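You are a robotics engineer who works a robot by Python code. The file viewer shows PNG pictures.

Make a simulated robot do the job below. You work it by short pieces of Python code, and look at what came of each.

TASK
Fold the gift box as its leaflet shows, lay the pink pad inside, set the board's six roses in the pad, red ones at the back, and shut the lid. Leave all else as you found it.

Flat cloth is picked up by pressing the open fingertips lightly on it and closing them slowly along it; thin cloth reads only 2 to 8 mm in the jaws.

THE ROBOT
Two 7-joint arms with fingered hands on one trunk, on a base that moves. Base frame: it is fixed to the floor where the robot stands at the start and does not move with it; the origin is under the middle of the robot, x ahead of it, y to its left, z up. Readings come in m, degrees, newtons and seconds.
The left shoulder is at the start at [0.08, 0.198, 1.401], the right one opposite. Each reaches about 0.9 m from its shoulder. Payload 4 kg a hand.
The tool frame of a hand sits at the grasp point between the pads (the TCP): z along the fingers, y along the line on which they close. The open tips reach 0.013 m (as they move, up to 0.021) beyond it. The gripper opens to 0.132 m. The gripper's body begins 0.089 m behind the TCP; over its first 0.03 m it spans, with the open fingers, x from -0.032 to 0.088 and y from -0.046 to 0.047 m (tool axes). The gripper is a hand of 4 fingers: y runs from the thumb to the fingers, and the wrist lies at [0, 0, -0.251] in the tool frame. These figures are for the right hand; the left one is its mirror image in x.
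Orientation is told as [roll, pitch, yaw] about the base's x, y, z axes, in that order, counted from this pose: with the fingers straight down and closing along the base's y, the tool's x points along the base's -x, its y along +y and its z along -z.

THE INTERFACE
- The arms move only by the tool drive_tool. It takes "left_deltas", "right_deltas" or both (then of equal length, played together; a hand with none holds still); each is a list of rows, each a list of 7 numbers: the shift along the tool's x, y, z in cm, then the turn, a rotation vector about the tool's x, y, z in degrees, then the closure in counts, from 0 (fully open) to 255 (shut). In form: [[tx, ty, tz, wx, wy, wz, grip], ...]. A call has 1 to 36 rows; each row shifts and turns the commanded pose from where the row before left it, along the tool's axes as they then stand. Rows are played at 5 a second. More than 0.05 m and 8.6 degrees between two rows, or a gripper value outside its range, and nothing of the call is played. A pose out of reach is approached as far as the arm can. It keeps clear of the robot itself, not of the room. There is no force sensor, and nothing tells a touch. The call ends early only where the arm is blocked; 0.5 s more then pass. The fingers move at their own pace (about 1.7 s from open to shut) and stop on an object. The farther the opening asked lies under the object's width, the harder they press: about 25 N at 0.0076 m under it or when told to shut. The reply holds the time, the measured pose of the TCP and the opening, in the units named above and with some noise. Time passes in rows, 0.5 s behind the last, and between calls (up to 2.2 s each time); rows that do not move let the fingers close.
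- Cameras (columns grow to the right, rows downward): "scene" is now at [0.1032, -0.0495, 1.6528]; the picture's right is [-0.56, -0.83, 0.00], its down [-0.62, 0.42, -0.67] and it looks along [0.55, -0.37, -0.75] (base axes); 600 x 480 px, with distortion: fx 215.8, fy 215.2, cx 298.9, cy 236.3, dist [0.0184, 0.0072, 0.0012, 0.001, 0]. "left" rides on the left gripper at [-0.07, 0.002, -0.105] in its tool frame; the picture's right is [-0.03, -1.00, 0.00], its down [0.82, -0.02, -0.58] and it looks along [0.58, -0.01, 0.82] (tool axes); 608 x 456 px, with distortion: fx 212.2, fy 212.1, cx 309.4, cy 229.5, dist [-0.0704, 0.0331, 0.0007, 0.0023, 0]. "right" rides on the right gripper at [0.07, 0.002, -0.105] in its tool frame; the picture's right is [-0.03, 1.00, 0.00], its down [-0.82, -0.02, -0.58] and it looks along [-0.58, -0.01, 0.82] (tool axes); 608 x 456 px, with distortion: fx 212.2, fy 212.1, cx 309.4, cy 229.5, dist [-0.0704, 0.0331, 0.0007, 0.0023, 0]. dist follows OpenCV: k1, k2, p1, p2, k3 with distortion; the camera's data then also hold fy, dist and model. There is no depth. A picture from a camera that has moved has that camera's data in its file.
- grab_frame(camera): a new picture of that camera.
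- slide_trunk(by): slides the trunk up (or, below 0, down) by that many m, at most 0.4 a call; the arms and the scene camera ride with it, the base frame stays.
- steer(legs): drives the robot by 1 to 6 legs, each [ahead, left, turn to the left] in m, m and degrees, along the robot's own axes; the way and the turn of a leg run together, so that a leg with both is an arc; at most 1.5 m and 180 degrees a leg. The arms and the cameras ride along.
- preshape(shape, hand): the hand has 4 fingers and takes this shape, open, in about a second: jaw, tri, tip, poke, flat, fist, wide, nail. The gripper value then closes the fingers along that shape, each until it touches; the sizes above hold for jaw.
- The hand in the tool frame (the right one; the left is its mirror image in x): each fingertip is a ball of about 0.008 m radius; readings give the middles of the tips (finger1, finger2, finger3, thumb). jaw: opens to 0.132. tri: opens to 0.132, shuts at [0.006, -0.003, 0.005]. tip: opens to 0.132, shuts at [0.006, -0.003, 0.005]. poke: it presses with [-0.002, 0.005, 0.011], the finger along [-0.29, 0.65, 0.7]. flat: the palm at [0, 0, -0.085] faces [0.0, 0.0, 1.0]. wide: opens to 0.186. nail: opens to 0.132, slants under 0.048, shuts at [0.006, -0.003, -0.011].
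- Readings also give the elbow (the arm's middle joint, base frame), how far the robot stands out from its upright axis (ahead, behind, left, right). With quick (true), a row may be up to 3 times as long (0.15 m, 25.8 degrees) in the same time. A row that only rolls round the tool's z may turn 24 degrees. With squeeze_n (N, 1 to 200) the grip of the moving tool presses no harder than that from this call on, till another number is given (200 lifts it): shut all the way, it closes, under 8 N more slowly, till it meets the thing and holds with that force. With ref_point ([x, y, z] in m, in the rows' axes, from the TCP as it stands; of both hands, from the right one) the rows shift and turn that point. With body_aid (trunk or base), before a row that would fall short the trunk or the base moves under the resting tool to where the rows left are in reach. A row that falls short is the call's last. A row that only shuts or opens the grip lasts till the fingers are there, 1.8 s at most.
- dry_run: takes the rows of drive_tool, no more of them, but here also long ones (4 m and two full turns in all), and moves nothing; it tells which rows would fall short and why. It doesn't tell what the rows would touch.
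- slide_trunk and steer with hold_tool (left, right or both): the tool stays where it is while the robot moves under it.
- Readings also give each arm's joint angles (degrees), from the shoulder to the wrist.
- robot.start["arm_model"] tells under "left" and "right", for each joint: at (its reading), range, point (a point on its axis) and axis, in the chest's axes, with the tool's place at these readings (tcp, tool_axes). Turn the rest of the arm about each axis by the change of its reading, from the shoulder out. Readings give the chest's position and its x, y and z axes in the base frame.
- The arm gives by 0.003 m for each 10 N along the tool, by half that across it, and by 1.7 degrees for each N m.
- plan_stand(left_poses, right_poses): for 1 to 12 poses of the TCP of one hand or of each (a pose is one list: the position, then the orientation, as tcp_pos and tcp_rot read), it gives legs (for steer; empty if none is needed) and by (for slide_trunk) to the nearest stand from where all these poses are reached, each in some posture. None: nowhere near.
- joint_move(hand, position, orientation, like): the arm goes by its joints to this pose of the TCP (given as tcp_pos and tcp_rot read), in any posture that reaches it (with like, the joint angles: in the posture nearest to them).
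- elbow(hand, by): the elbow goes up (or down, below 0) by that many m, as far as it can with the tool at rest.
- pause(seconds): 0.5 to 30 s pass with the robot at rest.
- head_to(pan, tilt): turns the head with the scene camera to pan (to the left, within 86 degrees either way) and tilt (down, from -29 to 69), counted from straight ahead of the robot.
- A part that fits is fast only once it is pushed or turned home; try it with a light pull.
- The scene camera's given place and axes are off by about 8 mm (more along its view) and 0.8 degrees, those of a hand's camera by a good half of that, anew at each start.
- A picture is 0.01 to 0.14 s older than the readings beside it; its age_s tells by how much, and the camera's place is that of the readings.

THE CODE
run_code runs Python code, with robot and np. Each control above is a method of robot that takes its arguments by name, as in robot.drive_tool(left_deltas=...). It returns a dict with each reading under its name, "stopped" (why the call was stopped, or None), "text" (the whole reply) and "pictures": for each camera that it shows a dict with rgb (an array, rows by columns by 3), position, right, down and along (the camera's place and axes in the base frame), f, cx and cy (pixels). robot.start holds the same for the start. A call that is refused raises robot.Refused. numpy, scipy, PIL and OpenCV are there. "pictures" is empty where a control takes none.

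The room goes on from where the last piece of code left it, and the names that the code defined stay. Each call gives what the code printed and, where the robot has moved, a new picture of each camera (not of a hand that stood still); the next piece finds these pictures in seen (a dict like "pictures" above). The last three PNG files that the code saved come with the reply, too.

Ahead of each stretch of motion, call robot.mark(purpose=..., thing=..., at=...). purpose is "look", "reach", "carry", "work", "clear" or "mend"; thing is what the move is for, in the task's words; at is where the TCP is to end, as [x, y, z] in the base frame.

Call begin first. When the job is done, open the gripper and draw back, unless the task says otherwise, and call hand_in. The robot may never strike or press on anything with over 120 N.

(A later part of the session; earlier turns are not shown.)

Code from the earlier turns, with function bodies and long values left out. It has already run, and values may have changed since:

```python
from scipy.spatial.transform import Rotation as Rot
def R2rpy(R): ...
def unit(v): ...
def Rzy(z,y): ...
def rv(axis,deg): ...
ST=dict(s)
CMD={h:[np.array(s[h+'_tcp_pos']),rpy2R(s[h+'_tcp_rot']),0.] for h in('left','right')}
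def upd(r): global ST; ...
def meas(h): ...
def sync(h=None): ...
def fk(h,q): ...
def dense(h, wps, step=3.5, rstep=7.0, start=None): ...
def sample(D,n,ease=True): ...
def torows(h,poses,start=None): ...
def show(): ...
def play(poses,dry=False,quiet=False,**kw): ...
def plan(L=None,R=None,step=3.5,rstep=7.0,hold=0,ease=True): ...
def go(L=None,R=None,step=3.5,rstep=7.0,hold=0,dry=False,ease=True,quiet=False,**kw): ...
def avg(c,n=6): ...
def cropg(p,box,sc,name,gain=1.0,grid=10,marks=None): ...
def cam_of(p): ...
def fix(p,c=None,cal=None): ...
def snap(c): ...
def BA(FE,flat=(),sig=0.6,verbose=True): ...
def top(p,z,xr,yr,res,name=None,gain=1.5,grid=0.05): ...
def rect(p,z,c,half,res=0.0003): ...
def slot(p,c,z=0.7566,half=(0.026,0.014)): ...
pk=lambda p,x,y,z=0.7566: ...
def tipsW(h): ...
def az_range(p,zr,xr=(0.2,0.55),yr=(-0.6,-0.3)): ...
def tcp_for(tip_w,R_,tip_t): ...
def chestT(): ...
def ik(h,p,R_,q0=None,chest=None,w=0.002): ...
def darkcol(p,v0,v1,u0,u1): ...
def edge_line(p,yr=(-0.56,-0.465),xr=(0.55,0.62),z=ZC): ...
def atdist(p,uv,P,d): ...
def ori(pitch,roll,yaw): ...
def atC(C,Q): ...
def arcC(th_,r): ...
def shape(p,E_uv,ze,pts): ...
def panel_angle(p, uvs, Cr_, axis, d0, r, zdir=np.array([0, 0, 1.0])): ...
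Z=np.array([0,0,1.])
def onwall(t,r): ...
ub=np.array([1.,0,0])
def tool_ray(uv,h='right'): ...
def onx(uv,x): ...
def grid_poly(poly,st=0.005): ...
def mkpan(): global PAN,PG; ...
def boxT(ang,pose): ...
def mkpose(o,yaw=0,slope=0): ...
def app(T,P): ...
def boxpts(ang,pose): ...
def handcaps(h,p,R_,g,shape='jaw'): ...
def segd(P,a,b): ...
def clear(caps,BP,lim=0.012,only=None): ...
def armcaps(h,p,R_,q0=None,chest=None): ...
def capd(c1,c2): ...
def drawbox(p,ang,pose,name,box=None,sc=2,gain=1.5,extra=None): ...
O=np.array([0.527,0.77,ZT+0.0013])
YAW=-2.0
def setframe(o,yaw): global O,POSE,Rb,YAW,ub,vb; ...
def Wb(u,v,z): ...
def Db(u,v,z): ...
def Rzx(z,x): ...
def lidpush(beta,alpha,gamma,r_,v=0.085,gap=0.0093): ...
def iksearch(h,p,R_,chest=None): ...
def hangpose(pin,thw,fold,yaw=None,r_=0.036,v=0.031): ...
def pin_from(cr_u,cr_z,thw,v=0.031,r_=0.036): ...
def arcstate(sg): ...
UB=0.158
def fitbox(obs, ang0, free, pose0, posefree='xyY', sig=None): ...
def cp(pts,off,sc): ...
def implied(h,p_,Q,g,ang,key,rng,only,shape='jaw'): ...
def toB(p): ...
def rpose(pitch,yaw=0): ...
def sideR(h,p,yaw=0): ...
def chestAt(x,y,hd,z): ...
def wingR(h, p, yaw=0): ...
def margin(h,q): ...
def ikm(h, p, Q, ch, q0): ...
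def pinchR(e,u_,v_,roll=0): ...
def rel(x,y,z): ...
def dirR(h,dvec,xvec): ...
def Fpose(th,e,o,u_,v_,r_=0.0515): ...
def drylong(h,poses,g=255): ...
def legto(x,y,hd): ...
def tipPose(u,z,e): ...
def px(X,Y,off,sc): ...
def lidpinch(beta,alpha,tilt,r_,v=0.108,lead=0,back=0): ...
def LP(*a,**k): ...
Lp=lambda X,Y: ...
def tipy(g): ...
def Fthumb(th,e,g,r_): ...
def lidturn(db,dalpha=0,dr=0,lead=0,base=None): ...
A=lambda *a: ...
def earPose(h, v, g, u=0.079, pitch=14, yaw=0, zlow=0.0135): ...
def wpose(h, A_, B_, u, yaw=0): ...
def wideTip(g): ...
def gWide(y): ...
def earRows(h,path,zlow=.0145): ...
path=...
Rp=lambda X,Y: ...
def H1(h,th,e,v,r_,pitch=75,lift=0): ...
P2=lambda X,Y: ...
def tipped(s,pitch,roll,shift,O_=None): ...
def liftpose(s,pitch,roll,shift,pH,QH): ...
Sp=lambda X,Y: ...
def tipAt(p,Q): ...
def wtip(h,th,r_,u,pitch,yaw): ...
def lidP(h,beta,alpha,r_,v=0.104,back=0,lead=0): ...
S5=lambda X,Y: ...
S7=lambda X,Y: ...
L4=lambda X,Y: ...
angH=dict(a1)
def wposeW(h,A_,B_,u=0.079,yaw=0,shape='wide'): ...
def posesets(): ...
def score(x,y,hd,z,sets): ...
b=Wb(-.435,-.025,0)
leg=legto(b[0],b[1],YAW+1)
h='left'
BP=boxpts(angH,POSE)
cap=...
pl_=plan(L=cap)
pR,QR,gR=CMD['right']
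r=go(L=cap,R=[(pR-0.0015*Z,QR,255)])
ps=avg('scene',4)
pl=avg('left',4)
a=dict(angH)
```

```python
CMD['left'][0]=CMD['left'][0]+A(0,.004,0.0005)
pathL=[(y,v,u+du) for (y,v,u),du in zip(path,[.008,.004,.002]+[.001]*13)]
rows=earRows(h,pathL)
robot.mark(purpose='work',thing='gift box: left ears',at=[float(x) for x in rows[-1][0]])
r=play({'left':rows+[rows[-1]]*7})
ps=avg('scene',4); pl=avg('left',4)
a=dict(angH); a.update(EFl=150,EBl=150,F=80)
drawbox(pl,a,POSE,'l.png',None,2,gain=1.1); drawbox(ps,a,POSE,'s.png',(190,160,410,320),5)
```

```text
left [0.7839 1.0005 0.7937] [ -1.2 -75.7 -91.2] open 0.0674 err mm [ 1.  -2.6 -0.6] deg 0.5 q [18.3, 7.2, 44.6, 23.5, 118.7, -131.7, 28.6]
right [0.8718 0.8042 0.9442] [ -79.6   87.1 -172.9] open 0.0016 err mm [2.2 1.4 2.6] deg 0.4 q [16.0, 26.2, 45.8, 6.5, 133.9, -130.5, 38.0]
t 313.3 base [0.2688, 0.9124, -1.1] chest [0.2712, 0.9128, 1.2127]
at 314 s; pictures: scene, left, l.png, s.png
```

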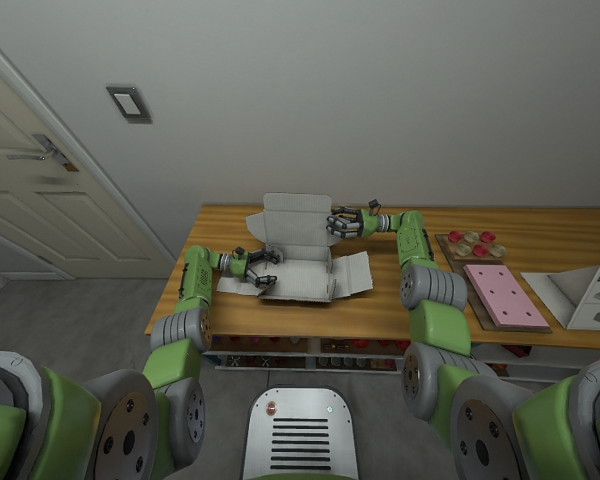

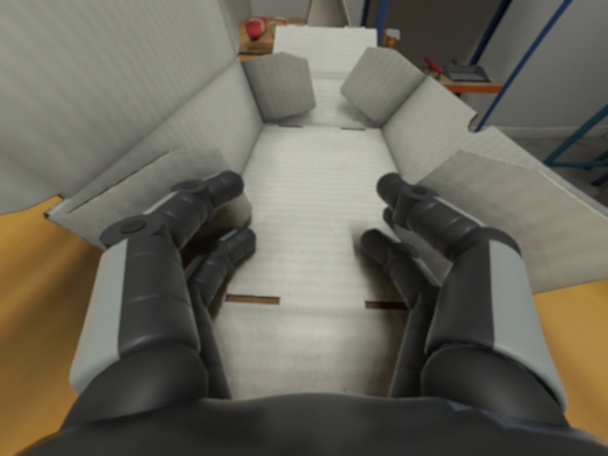

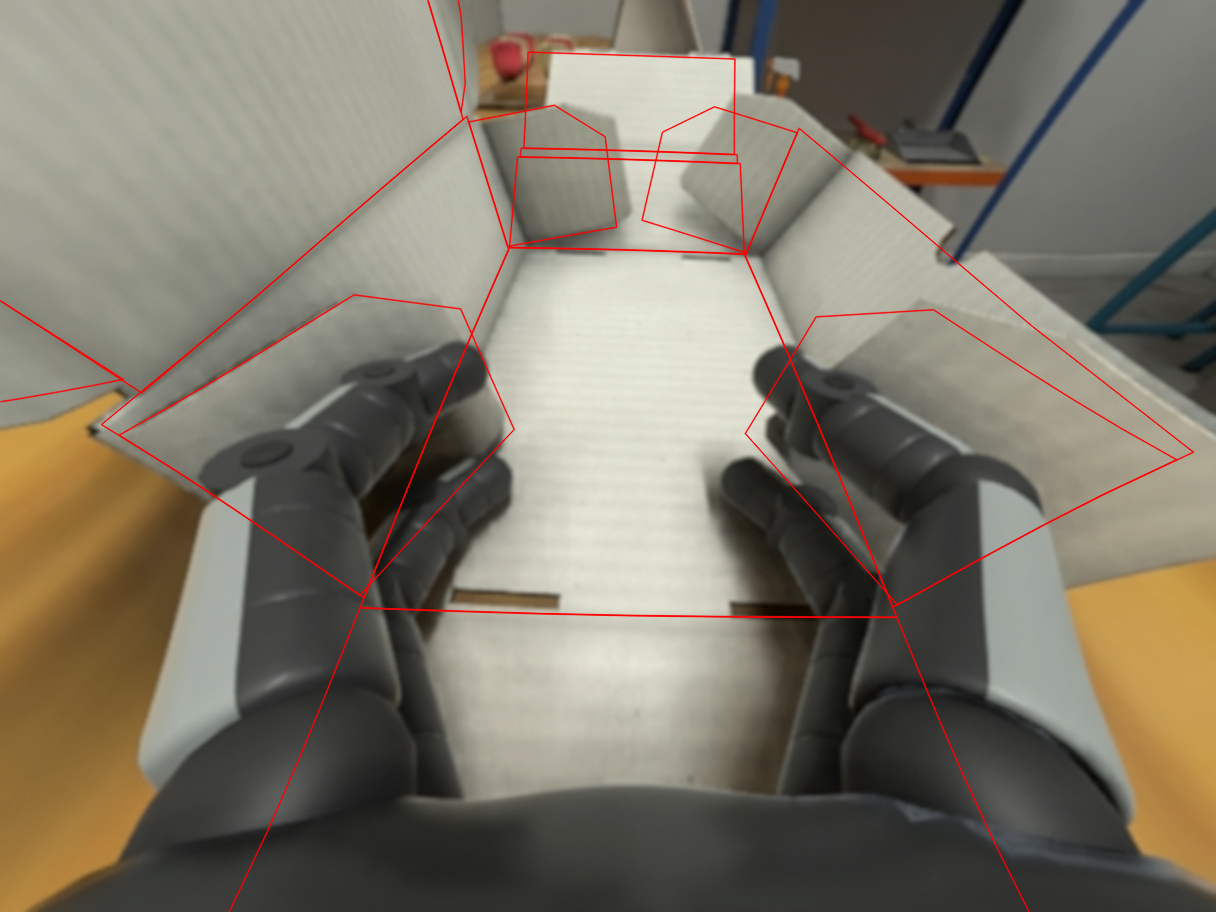

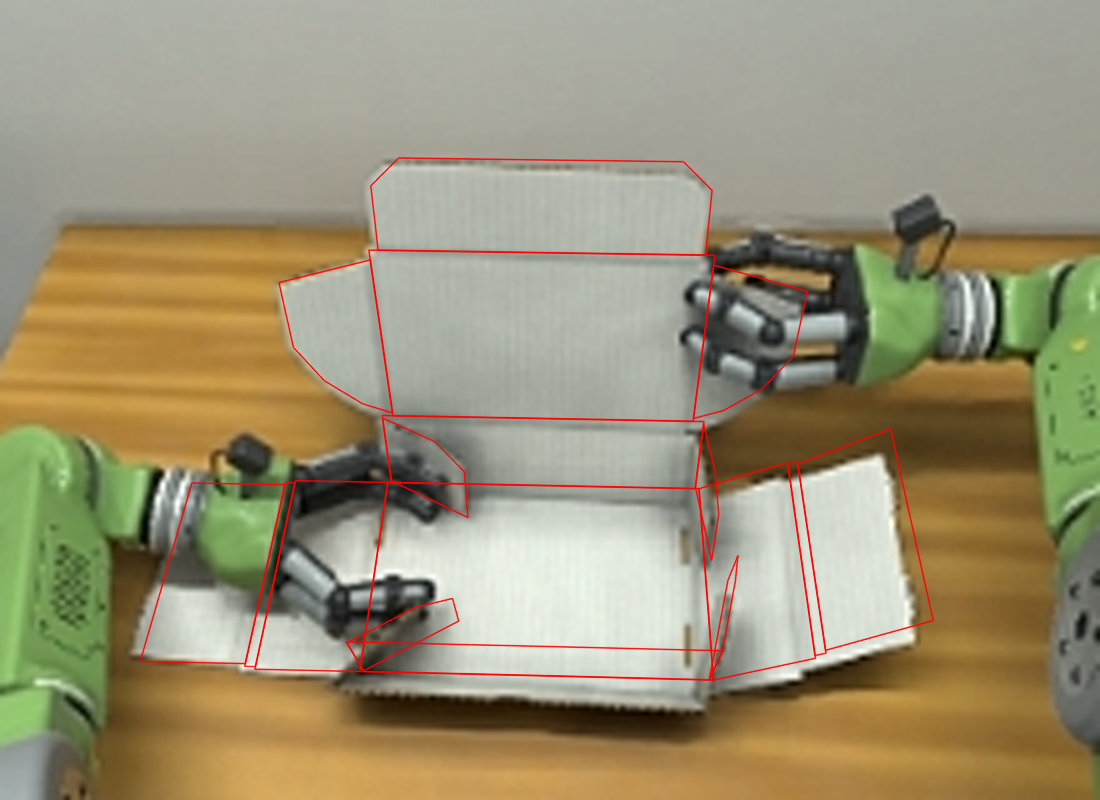

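```python
W=[(*earPose(h,.115,gWide(.03),.079,14,0,.016),gWide(.03)),(*earPose(h,.165,gWide(.04),.074,14,-3,.018),gWide(.04)),(*earPose(h,.18,0,.055,12,-11,.02),0)]
robot.mark(purpose='reach',thing='gift box: front and back wall (hold)',at=[float(x) for x in W[-1][0]])
r=go(L=W,hold=1)
ps=avg('scene',4); pl=avg('left',4)
cropg(ps,(205,180,385,310),7,'s.png',1.5,grid=1000)
cropg(pl,(100,0,500,330),3,'l.png',1.1,grid=1000)
```

```text
left [0.7641 1.0792 0.7963] [ -1.2 -77.4 -80.4] open 0.1091 err mm [-0.6 -4.   0.1] deg 0.7 q [31.1, -1.4, 52.5, 22.5, 121.5, -134.9, 29.0]
right [0.8717 0.8039 0.9442] [ -78.4   87.1 -171.7] open 0.0017 err mm [2.1 1.1 2.6] deg 0.4 q [16.1, 27.1, 44.7, 5.5, 133.5, -130.3, 36.7]
t 315.9 base [0.2688, 0.9124, -1.1] chest [0.2705, 0.9129, 1.2181]
at 317 s; pictures: scene, left, s.png, l.png
```

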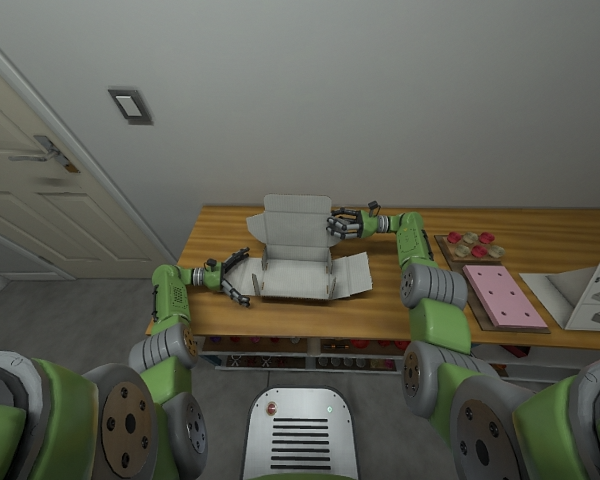

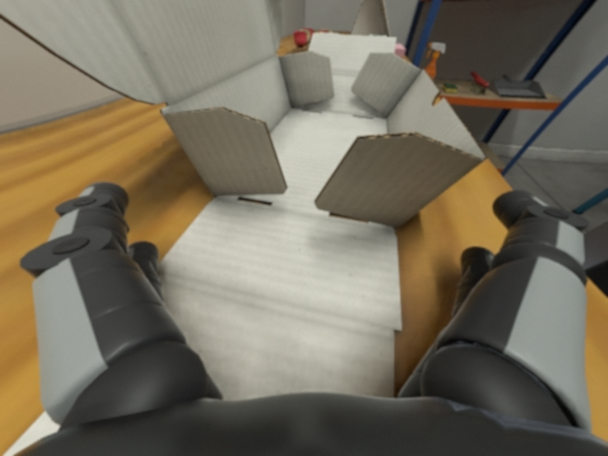

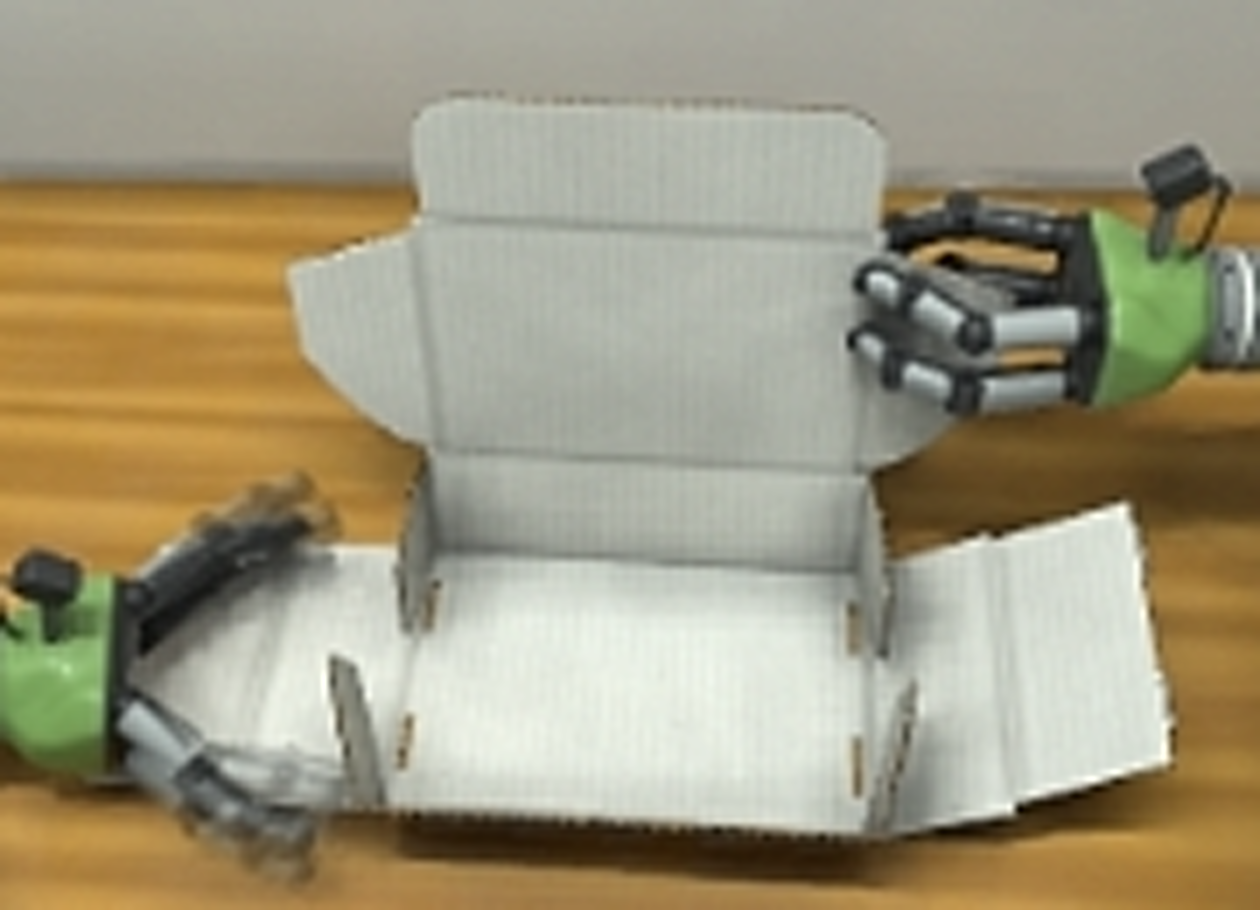

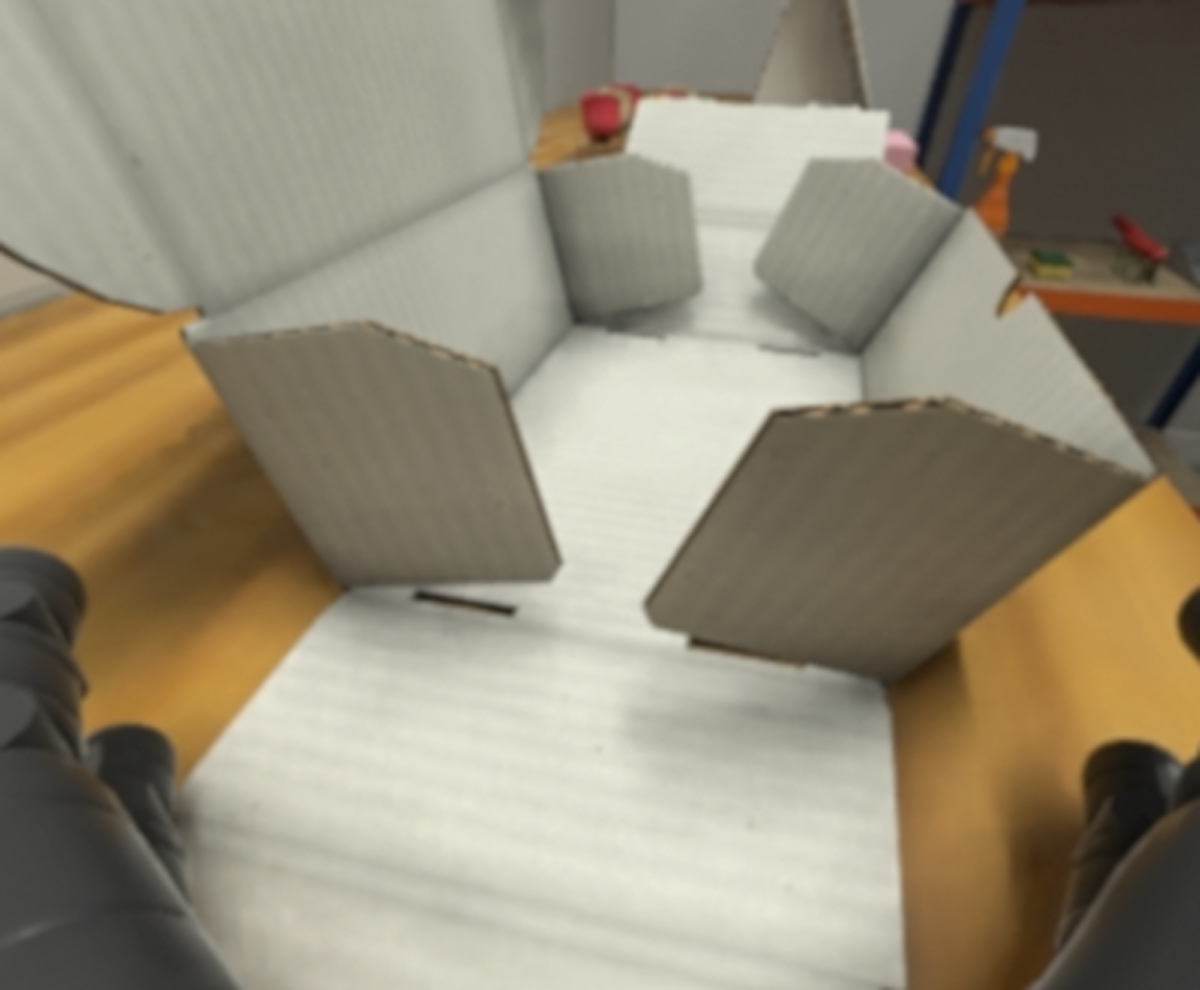

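```python
ps=avg('scene',4); pl=avg('left',4)
S7=lambda X,Y:px(X,Y,(205,180),7); L3=lambda X,Y:px(X,Y,(100,0),3)
obs=[(pl,'base',(0.137,0.116),L3(415,596)),(pl,'base',(0.105,0.116),L3(516,611)),(pl,'base',(0.054,0.116),L3(688,643)),
(pl,'Sl',(0,0.122),L3(888,686)),(pl,'Sl',(0.158,0.122),L3(345,591)),
(pl,'base',(0.158,-0.119),L3(575,325)),(pl,'base',(0,-0.119),L3(862,353)),(pl,'B',(0.2305,-0.119),L3(533,165)),(pl,'B',(0.2305,0.119),L3(185,330)),(pl,'F',(-0.072,-0.119),L3(970,207)),(pl,'F',(-0.072,0.119),L3(1157,475)),
(pl,'EBl',(0.21,0.192),L3(498,368)),(pl,'EBl',(0.16,0.192),L3(563,577)),(pl,'EFl',(-0.052,0.192),L3(775,413)),(pl,'EFl',(-0.002,0.192),L3(643,612)),
(pl,'Ir',(0.152,-0.276),L3(640,98)),(pl,'Ir',(0.007,-0.276),L3(888,112)),
(ps,'base',(0.121,0.116),S7(432,605)),(ps,'base',(0.038,0.116),S7(406,741)),(ps,'base',(0.121,-0.116),S7(853,627)),(ps,'base',(0.038,-0.116),S7(857,766)),
(ps,'Ir',(0.152,-0.276),S7(1128,503)),(ps,'Ir',(0.007,-0.276),S7(1170,763)),(ps,'Sr',(0,-0.195),S7(1015,812)),(ps,'Sr',(0.158,-0.195),S7(985,535)),(ps,'L',(0.3835,0.111),S7(418,218)),(ps,'Dl',(0.3555,0.174),S7(288,268)),(ps,'EFr',(-0.052,-0.192),S7(913,682)),(ps,'EFl',(-0.052,0.192),S7(335,657)),(ps,'EBl',(0.16,0.192),S7(408,632)),(ps,'EBr',(0.16,-0.192),S7(884,657))]
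a0=dict(angH); a0.update(EBl=80,EFl=70)
psf,a1,T1=fitbox(obs,a0,['F','B','L','EBl','EFl','EBr','EFr','Sr','Ir'],(*O,YAW,0,0))
drawbox(pl,a1,T1,'l.png',None,2,gain=1.1); drawbox(ps,a1,T1,'s.png',(190,160,410,320),5)
```

```text
pose [ 0.6919  0.9231  0.7611 -4.2962  0.      0.    ] {'F': 66.3, 'B': 75.5, 'L': 8.9, 'EBl': 88.5, 'EFl': 72.7, 'EBr': 85.6, 'EFr': 80.9, 'Sr': 37.7, 'Ir': -7.1} res [1.2 0.5 1.  1.8 2.  1.2 1.3 0.4 1.5 1.2 0.8 2.9 1.2 1.4 1.  0.4 0.9 0.5 0.6 0.9 1.  1.3 1.8 0.6 0.8 0.3 0.4 0.2 0.8 0.7 0.2]
at 317 s; pictures: l.png, s.png
```

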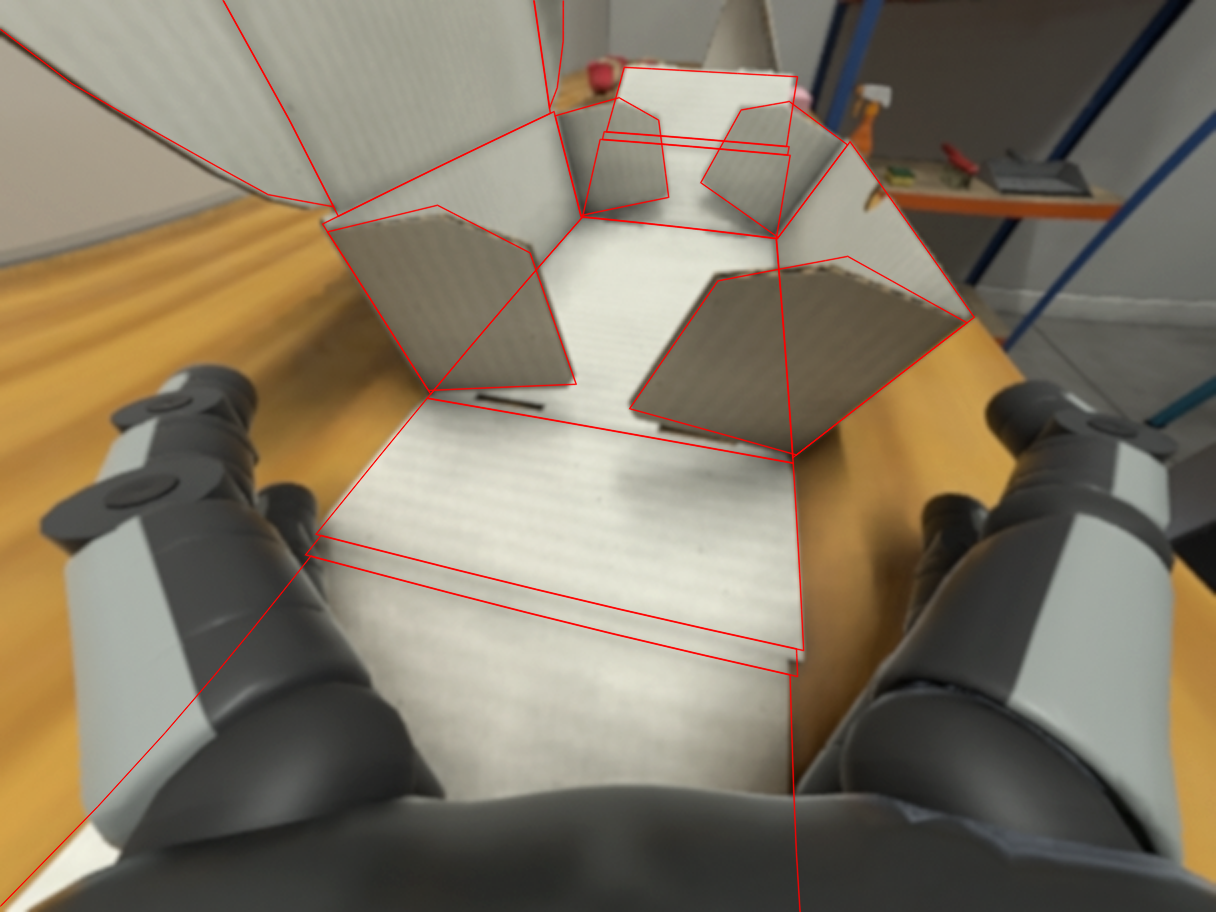

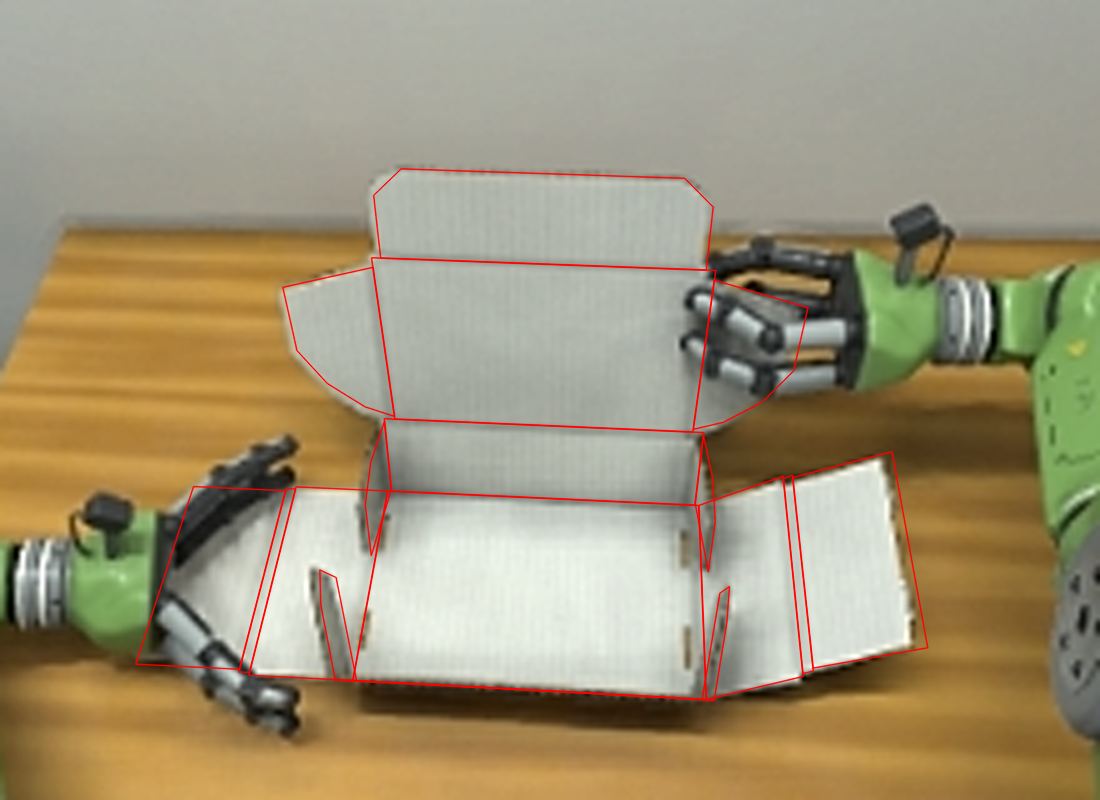

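```python
setframe((psf[0],psf[1],0.7611),psf[3]); angH=dict(a1); angH.update(Sr=34,Ir=0)
CMD['left'][0]=CMD['left'][0]-A(0,.004,0)
pm,Qm=meas('right'); tipm=toB(pm+0.004*Qm[:,2]); print('right tip',tipm.round(4),(POSE[:3,:3].T@Qm).round(3))
Lc=A(UB+.0725*np.cos(np.radians(angH['B'])),.0725*np.sin(np.radians(angH['B']))); rl=np.hypot(tipm[0]-Lc[0],tipm[2]-Lc[1]); print('r',rl+.0725, 'lid angle',np.degrees(np.arctan2(tipm[2]-Lc[1],tipm[0]-Lc[0])))
pc,Qc,_=CMD['right']; print('cmd',toB(pc+.004*Qc[:,2]).round(4))
pt,Qt=lidP('right',90,0,.1835,abs(tipm[1]),0,-1); print(toB(pt+.004*Qt[:,2]).round(4),np.degrees(Rot.from_matrix(Qc.T@Qt).as_rotvec()).round(1))
a=dict(angH); a.update(B=90,L=-1); BP=boxpts(a,POSE)
st=[(*earPose(h,.125,0,.064,10,-8,.0125),0),(*earPose(h,.124,0,.073,10,-8,.0125),0,1.5),(*earPose(h,.108,0,.073,10,0,.0125),0,1.5)]
pl_=plan(L=st)
for p_,Q_,g_ in pl_['left']: print(toB(p_).round(3),clear(handcaps(h,p_,Q_,g_,'wide'),BP))
a.update(F=89,B=89); BP=boxpts(a,POSE)
for g_ in (10,15,20,25,30): print(g_,clear(handcaps(h,*earPose(h,.108,g_,.079,10,0,.0125),g_,'wide'),BP))
print(ST['left_fingertips'],ST['left_opening'])
```

```text
right tip [ 0.1882 -0.1014  0.1831] [[ 0.049  0.999 -0.018]
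 [ 0.011  0.017  1.   ]
 [ 0.999 -0.05  -0.01 ]]
r 0.18599892347933095 lid angle 83.88509280078068
cmd [ 0.1862 -0.1027  0.1805]
[ 0.158  -0.1014  0.1835] [-1.1  0.4 -1.5]
[0.062 0.146 0.033] {'F': (11.5, '-t3'), 'EFl': (11.5, '-t3'), 'Sl': (8.4, '+f3'), 'Rl': (10.5, '+f2'), 'Il': (11.2, '+f2'), 'bench': (10.9, '+f3')}
[0.065 0.119 0.029] {'F': (0.6, '-t3'), 'EFl': (0.7, '-t3'), 'Sl': (4.9, '+f3'), 'Rl': (10.1, '+f1'), 'Il': (11.7, '+f1'), 'bench': (6.7, '+f3')}
[0.075 0.112 0.028] {'F': (-8.0, '-t3'), 'EFl': (-9.2, '-t3'), 'Sl': (5.0, '+f2'), 'Rl': (10.6, '+f1'), 'bench': (5.8, '+f3')}
[0.074 0.101 0.028] {'base': (9.4, '+f3'), 'F': (-7.7, '-t3'), 'B': (1.9, '-f3'), 'EFl': (-8.3, '-t3'), 'EBl': (1.9, '-f3'), 'Sl': (5.5, '+f2'), 'bench': (5.8, '+f3')}
[0.073 0.096 0.028] {'base': (7.3, '+f2'), 'F': (-7.3, '-t3'), 'B': (-3.9, '-f2'), 'EFl': (-8.4, '-t2'), 'EBl': (-3.9, '-f2'), 'Sl': (5.7, '+f2'), 'bench': (5.8, '+f3')}
10 {'base': (9.5, '+f2'), 'F': (-0.9, '-t2'), 'B': (-1.0, '-f2'), 'EFl': (-1.0, '-t2'), 'EBl': (-1.0, '-f2'), 'Sl': (6.8, '+f2'), 'bench': (6.1, '+f3')}
15 {'base': (9.3, '+f2'), 'F': (-1.5, '-t2'), 'B': (-1.6, '-f2'), 'EFl': (-1.6, '-t2'), 'EBl': (-1.6, '-f2'), 'Sl': (6.7, '+t2'), 'bench': (6.2, '+f3')}
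20 {'base': (8.8, '+f3'), 'F': (-1.9, '-t2'), 'B': (-2.0, '-f2'), 'EFl': (-2.0, '-t2'), 'EBl': (-2.0, '-f2'), 'Sl': (6.5, '+t2'), 'bench': (6.4, '+f3')}
25 {'base': (8.1, '+t3'), 'F': (-2.2, '-t3'), 'B': (-2.3, '-f3'), 'EFl': (-2.3, '-t3'), 'EBl': (-2.3, '-f3'), 'Sl': (6.3, '+t2'), 'bench': (6.5, '+f3')}
30 {'base': (7.5, '+t3'), 'F': (-3.3, '-t3'), 'B': (-3.4, '-f3'), 'EFl': (-3.4, '-t3'), 'EBl': (-3.4, '-f3'), 'Sl': (6.1, '+t2'), 'bench': (6.7, '+f3')}
[[-0.0185, 0.0678, 0.0065], [0.0185, 0.0668, 0.0057], [0.0174, -0.0672, 0.0065], [-0.0183, -0.0665, 0.0052]] 0.1091
at 317 s; pictures: none, as the robot has not moved
```

```python
pt,Qt=lidP('right',90,0,.1835,.1027,0,-1); Qt=Qc@Rot.from_rotvec(np.radians([-1.1,0,-1.0])).as_matrix(); pt=pt-0.002*ub
robot.mark(purpose='work',thing='gift box: back wall upright',at=[float(x) for x in pt])
r=go(R=[(pt,Qt,255,1.2)],L=[(*earPose(h,.127,0,.063,10,-8,.013),0,2.0)],quiet=True)
st=[(*earPose(h,.126,0,.073,10,-8,.013),0,1.2),(*earPose(h,.111,0,.075,10,0,.013),0,1.2)]
robot.mark(purpose='reach',thing='gift box: front and back wall (hold)',at=[float(x) for x in st[-1][0]])
r=go(L=st)
ps=avg('scene',4); pl=avg('left',4)
a=dict(angH); a.update(B=90,L=-1,F=80)
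drawbox(pl,a,POSE,'l.png',None,2,gain=1.1); drawbox(ps,a,POSE,'s.png',(190,160,410,320),5)
```

```text
left [0.7753 1.0182 0.7891] [ -0.1 -79.6 -94.3] open 0.1837 err mm [ 1.2  1.8 -0.6] deg 0.4 q [20.8, 15.0, 39.3, 12.1, 121.4, -136.2, 22.4]
right [0.8409 0.8052 0.9476] [ -62.8   88.7 -157. ] open 0.0016 err mm [1.5 0.2 3. ] deg 0.4 q [17.0, 12.5, 54.1, 16.5, 135.1, -130.6, 41.2]
t 319.1 base [0.2687, 0.9124, -1.1] chest [0.2701, 0.9132, 1.222]
at 319 s; pictures: scene, right, left, l.png, s.png
```

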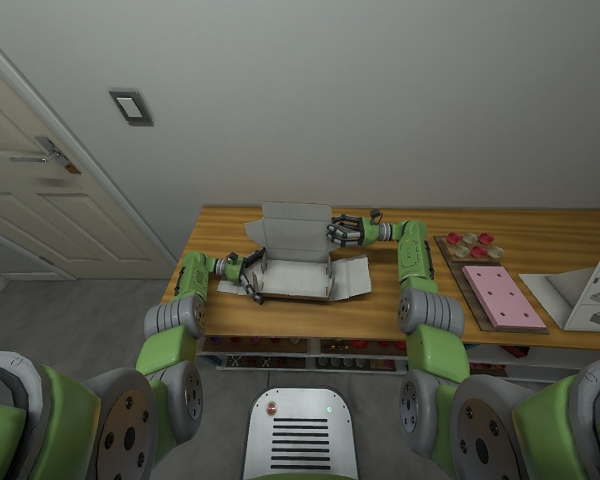

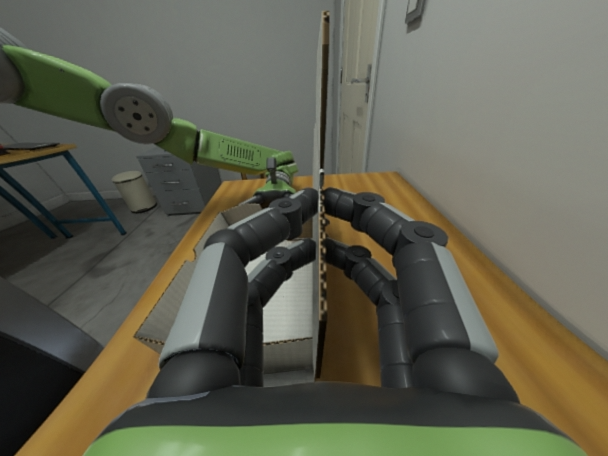

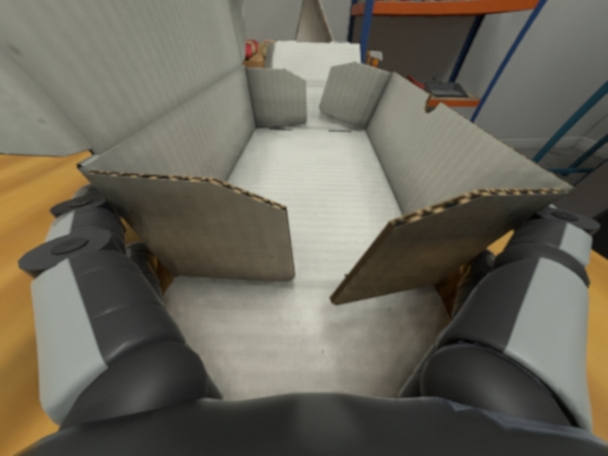

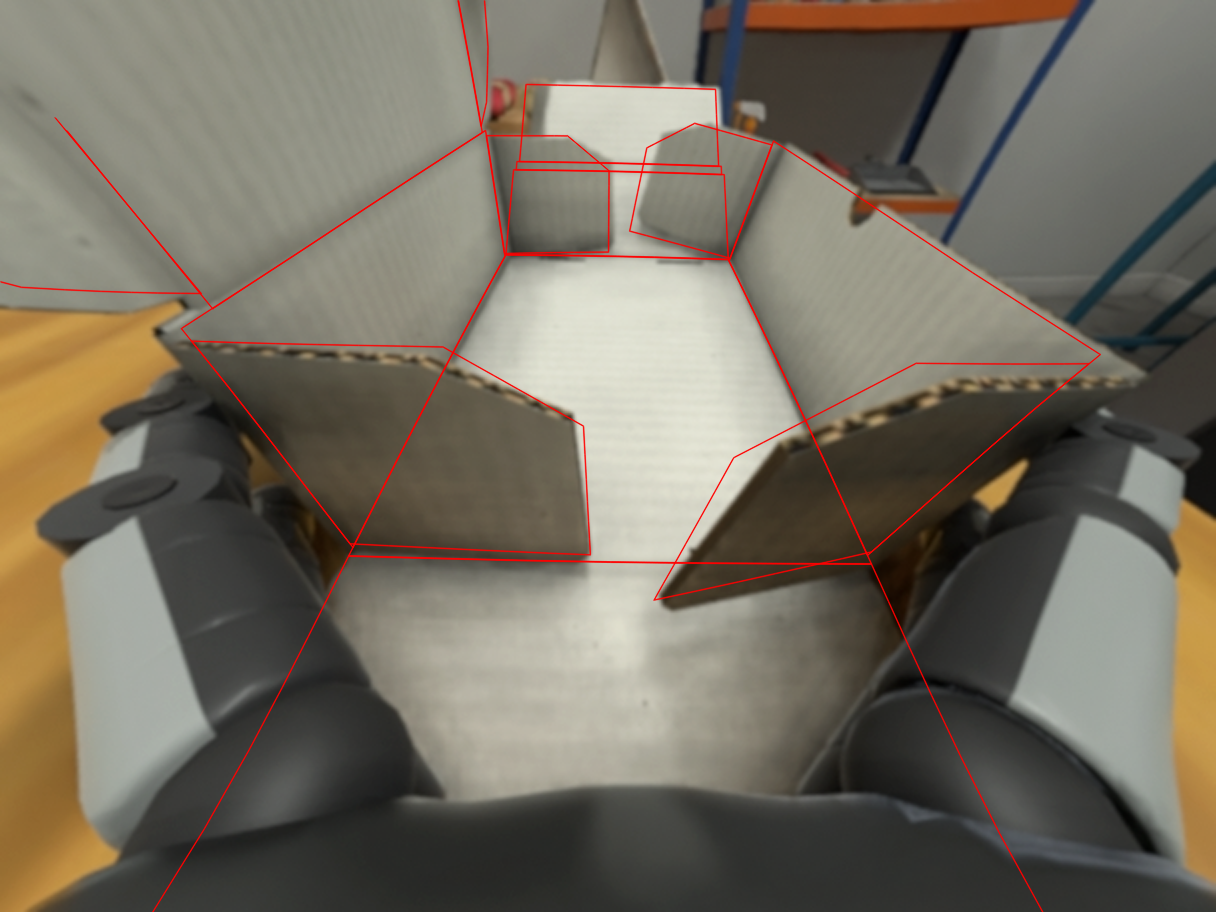

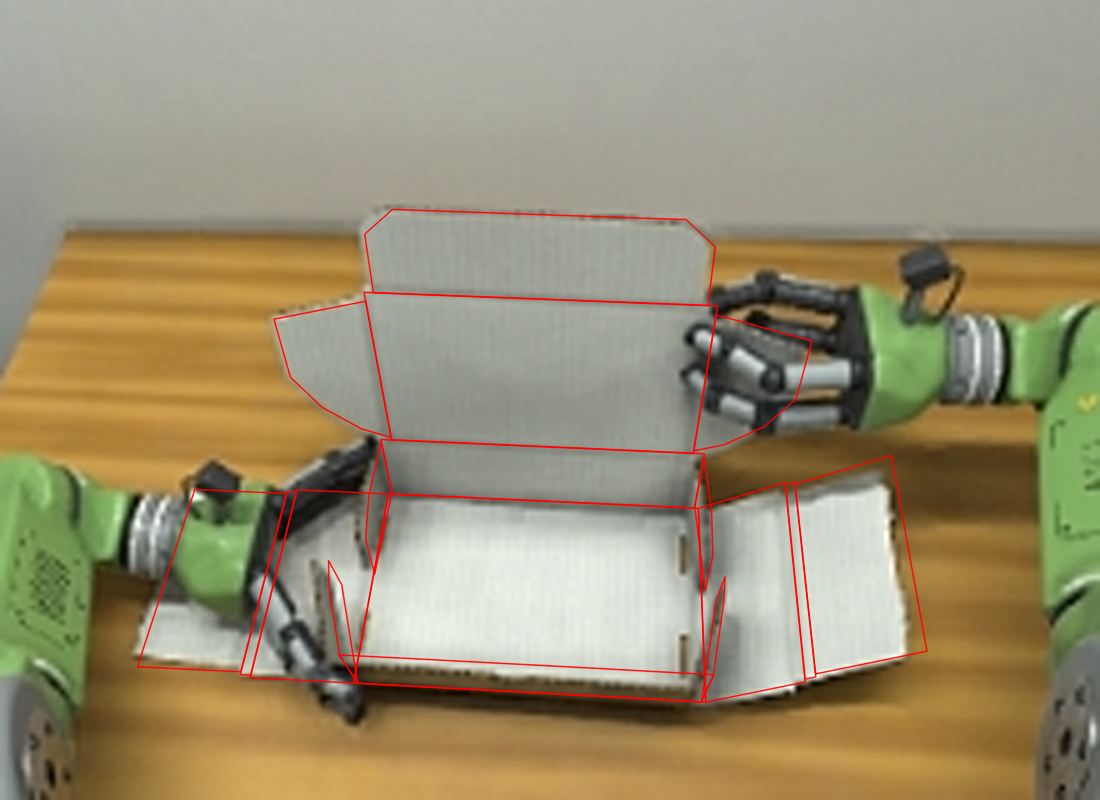

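```python
robot.mark(purpose='work',thing='gift box: front and back wall (hold)',at=[float(x) for x in earPose(h,.110,30,.078,10,0,.013)[0]])
r=go(L=[(*earPose(h,.110,32,.078,10,0,.013),32,.3)],hold=1)
ps=avg('scene',4); pl=avg('left',4); print(ST['left_fingertips'])
a=dict(angH); a.update(B=90,L=-1,F=90)
drawbox(pl,a,POSE,'l.png',None,2,gain=1.1); drawbox(ps,a,POSE,'s.png',(190,160,410,320),5)
```

```text
left [0.7771 1.0241 0.7894] [ -2.7 -79.8 -91.5] open 0.1641 err mm [-0.5  1.6 -1.6] deg 0.5 q [21.5, 17.0, 36.7, 12.6, 122.0, -137.2, 23.3]
right [0.8414 0.8066 0.9474] [ -69.4   88.3 -163.8] open 0.0017 err mm [2.  1.6 2.8] deg 0.3 q [16.9, 12.5, 54.1, 16.4, 135.1, -130.7, 41.6]
t 321.3 base [0.2687, 0.9124, -1.1] chest [0.2698, 0.913, 1.2221]
[[-0.0174, 0.0837, -0.0019], [0.0182, 0.0841, -0.0025], [0.018, -0.0851, -0.003], [-0.0182, -0.0853, -0.0027]]
at 321 s; pictures: scene, right, left, l.png, s.png
```

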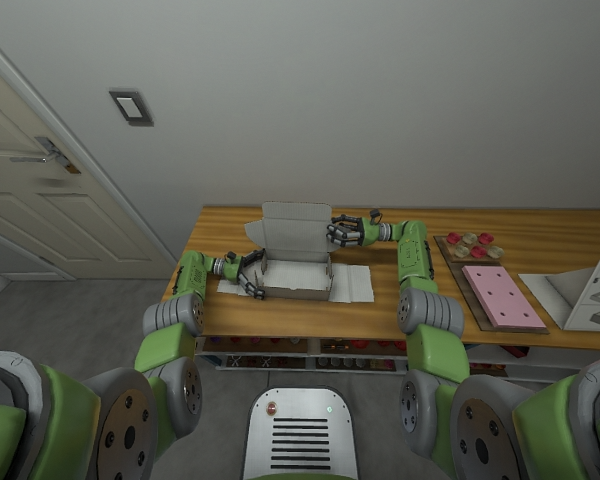

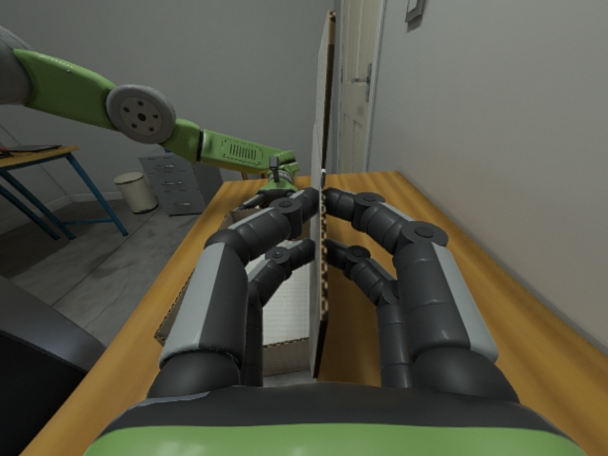

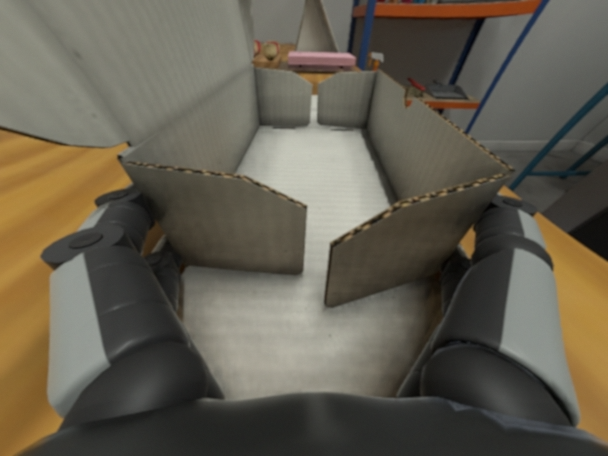

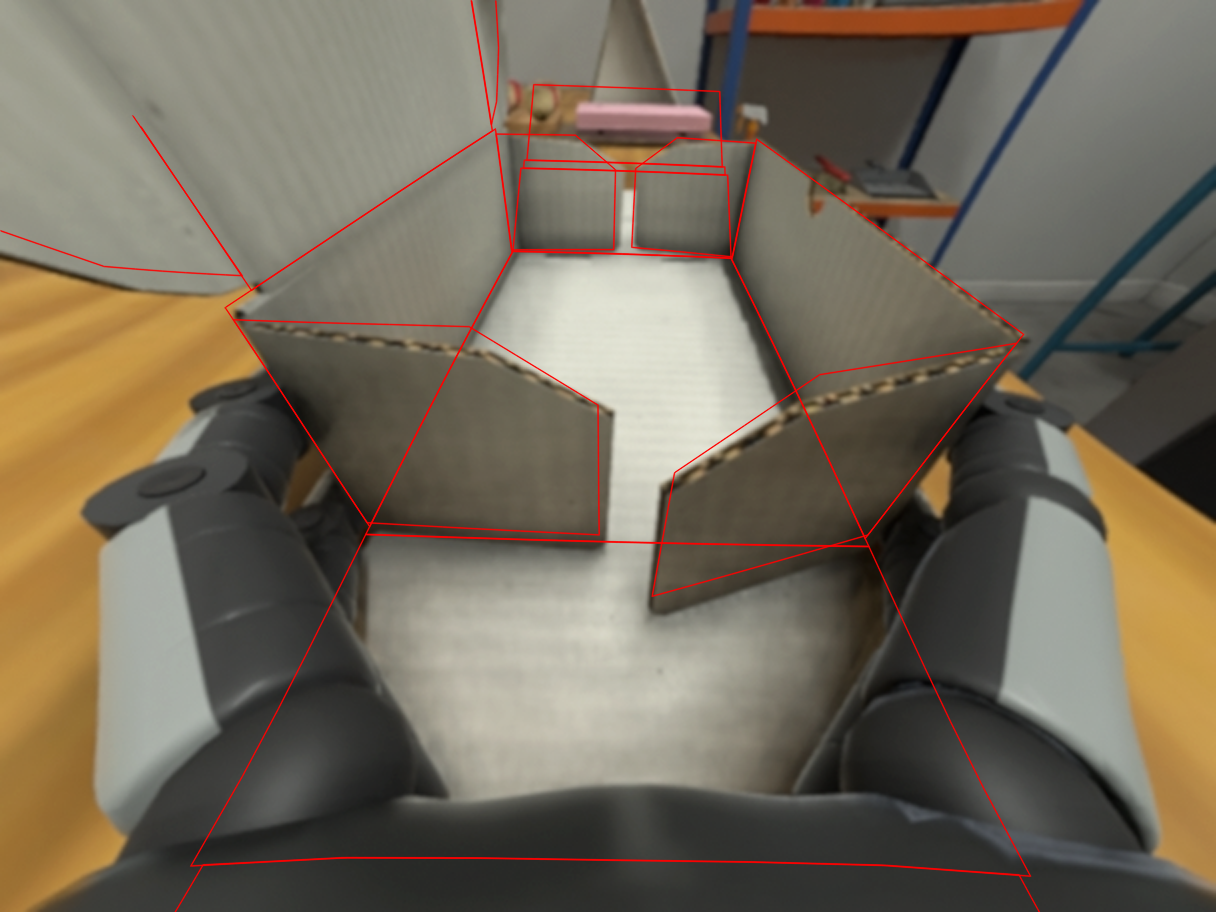

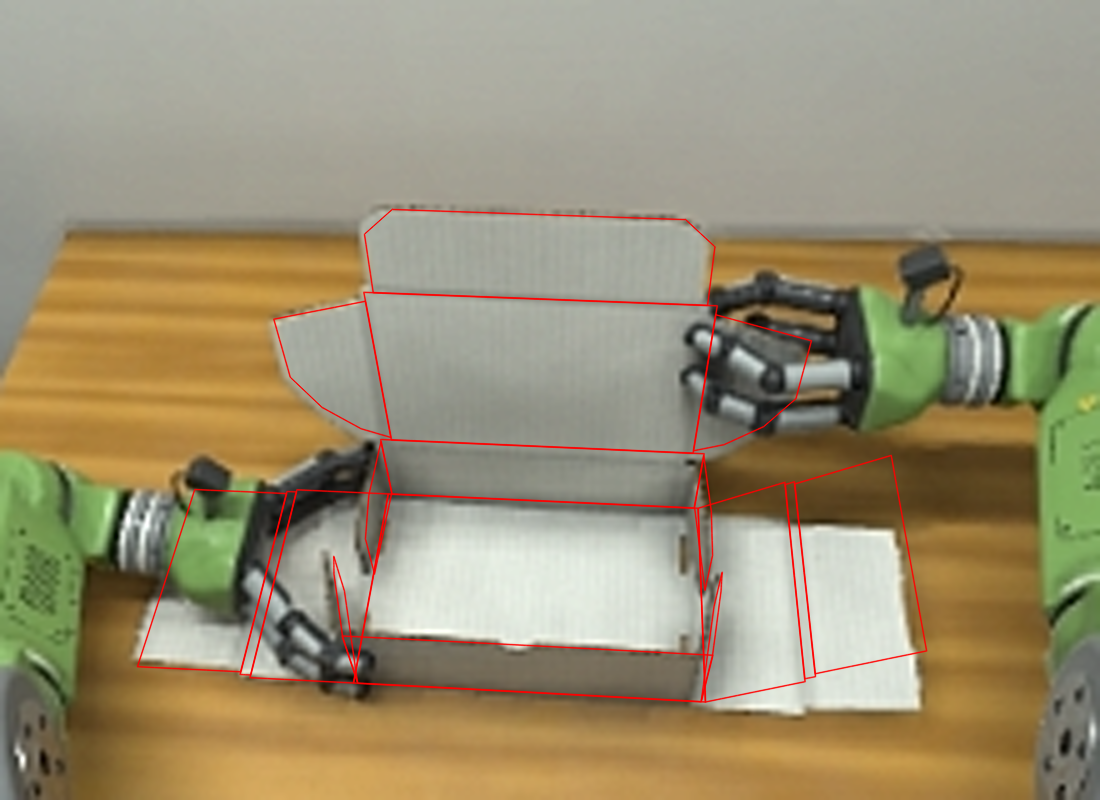

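```python
robot.mark(purpose='mend',thing='gift box: ease the hold so the right wing rises',at=[float(x) for x in earPose(h,.110,30,.076,10,0,.013)[0]])
p_,Q_=earPose(h,.110,24,.076,10,0,.0135)
r=go(L=[(p_,Q_,17,.3)],hold=1)
ps=avg('scene',4); pl=avg('left',4); print(ST['left_fingertips'])
a=dict(angH); a.update(B=88,L=1,F=83,Sr=17)
drawbox(pl,a,POSE,'l.png',None,2,gain=1.1); drawbox(ps,a,POSE,'s.png',(190,160,410,320),5)
```

```text
left [0.7763 1.0231 0.7885] [ -1.1 -79.6 -92.9] open 0.1692 err mm [ 0.9  2.3 -2.7] deg 0.5 q [21.4, 16.1, 37.5, 13.0, 121.9, -137.2, 23.2]
right [0.8402 0.8071 0.9474] [ -67.5   88.3 -161.7] open 0.0017 err mm [0.8 2.1 2.8] deg 0.3 q [16.9, 12.6, 54.0, 16.4, 135.1, -130.7, 41.5]
t 322.2 base [0.2688, 0.9124, -1.1] chest [0.2702, 0.9132, 1.222]
[[-0.018, 0.0889, -0.0051], [0.0181, 0.0892, -0.0056], [0.0181, -0.091, -0.0045], [-0.0178, -0.0894, -0.0066]]
at 322 s; pictures: scene, left, l.png, s.png
```

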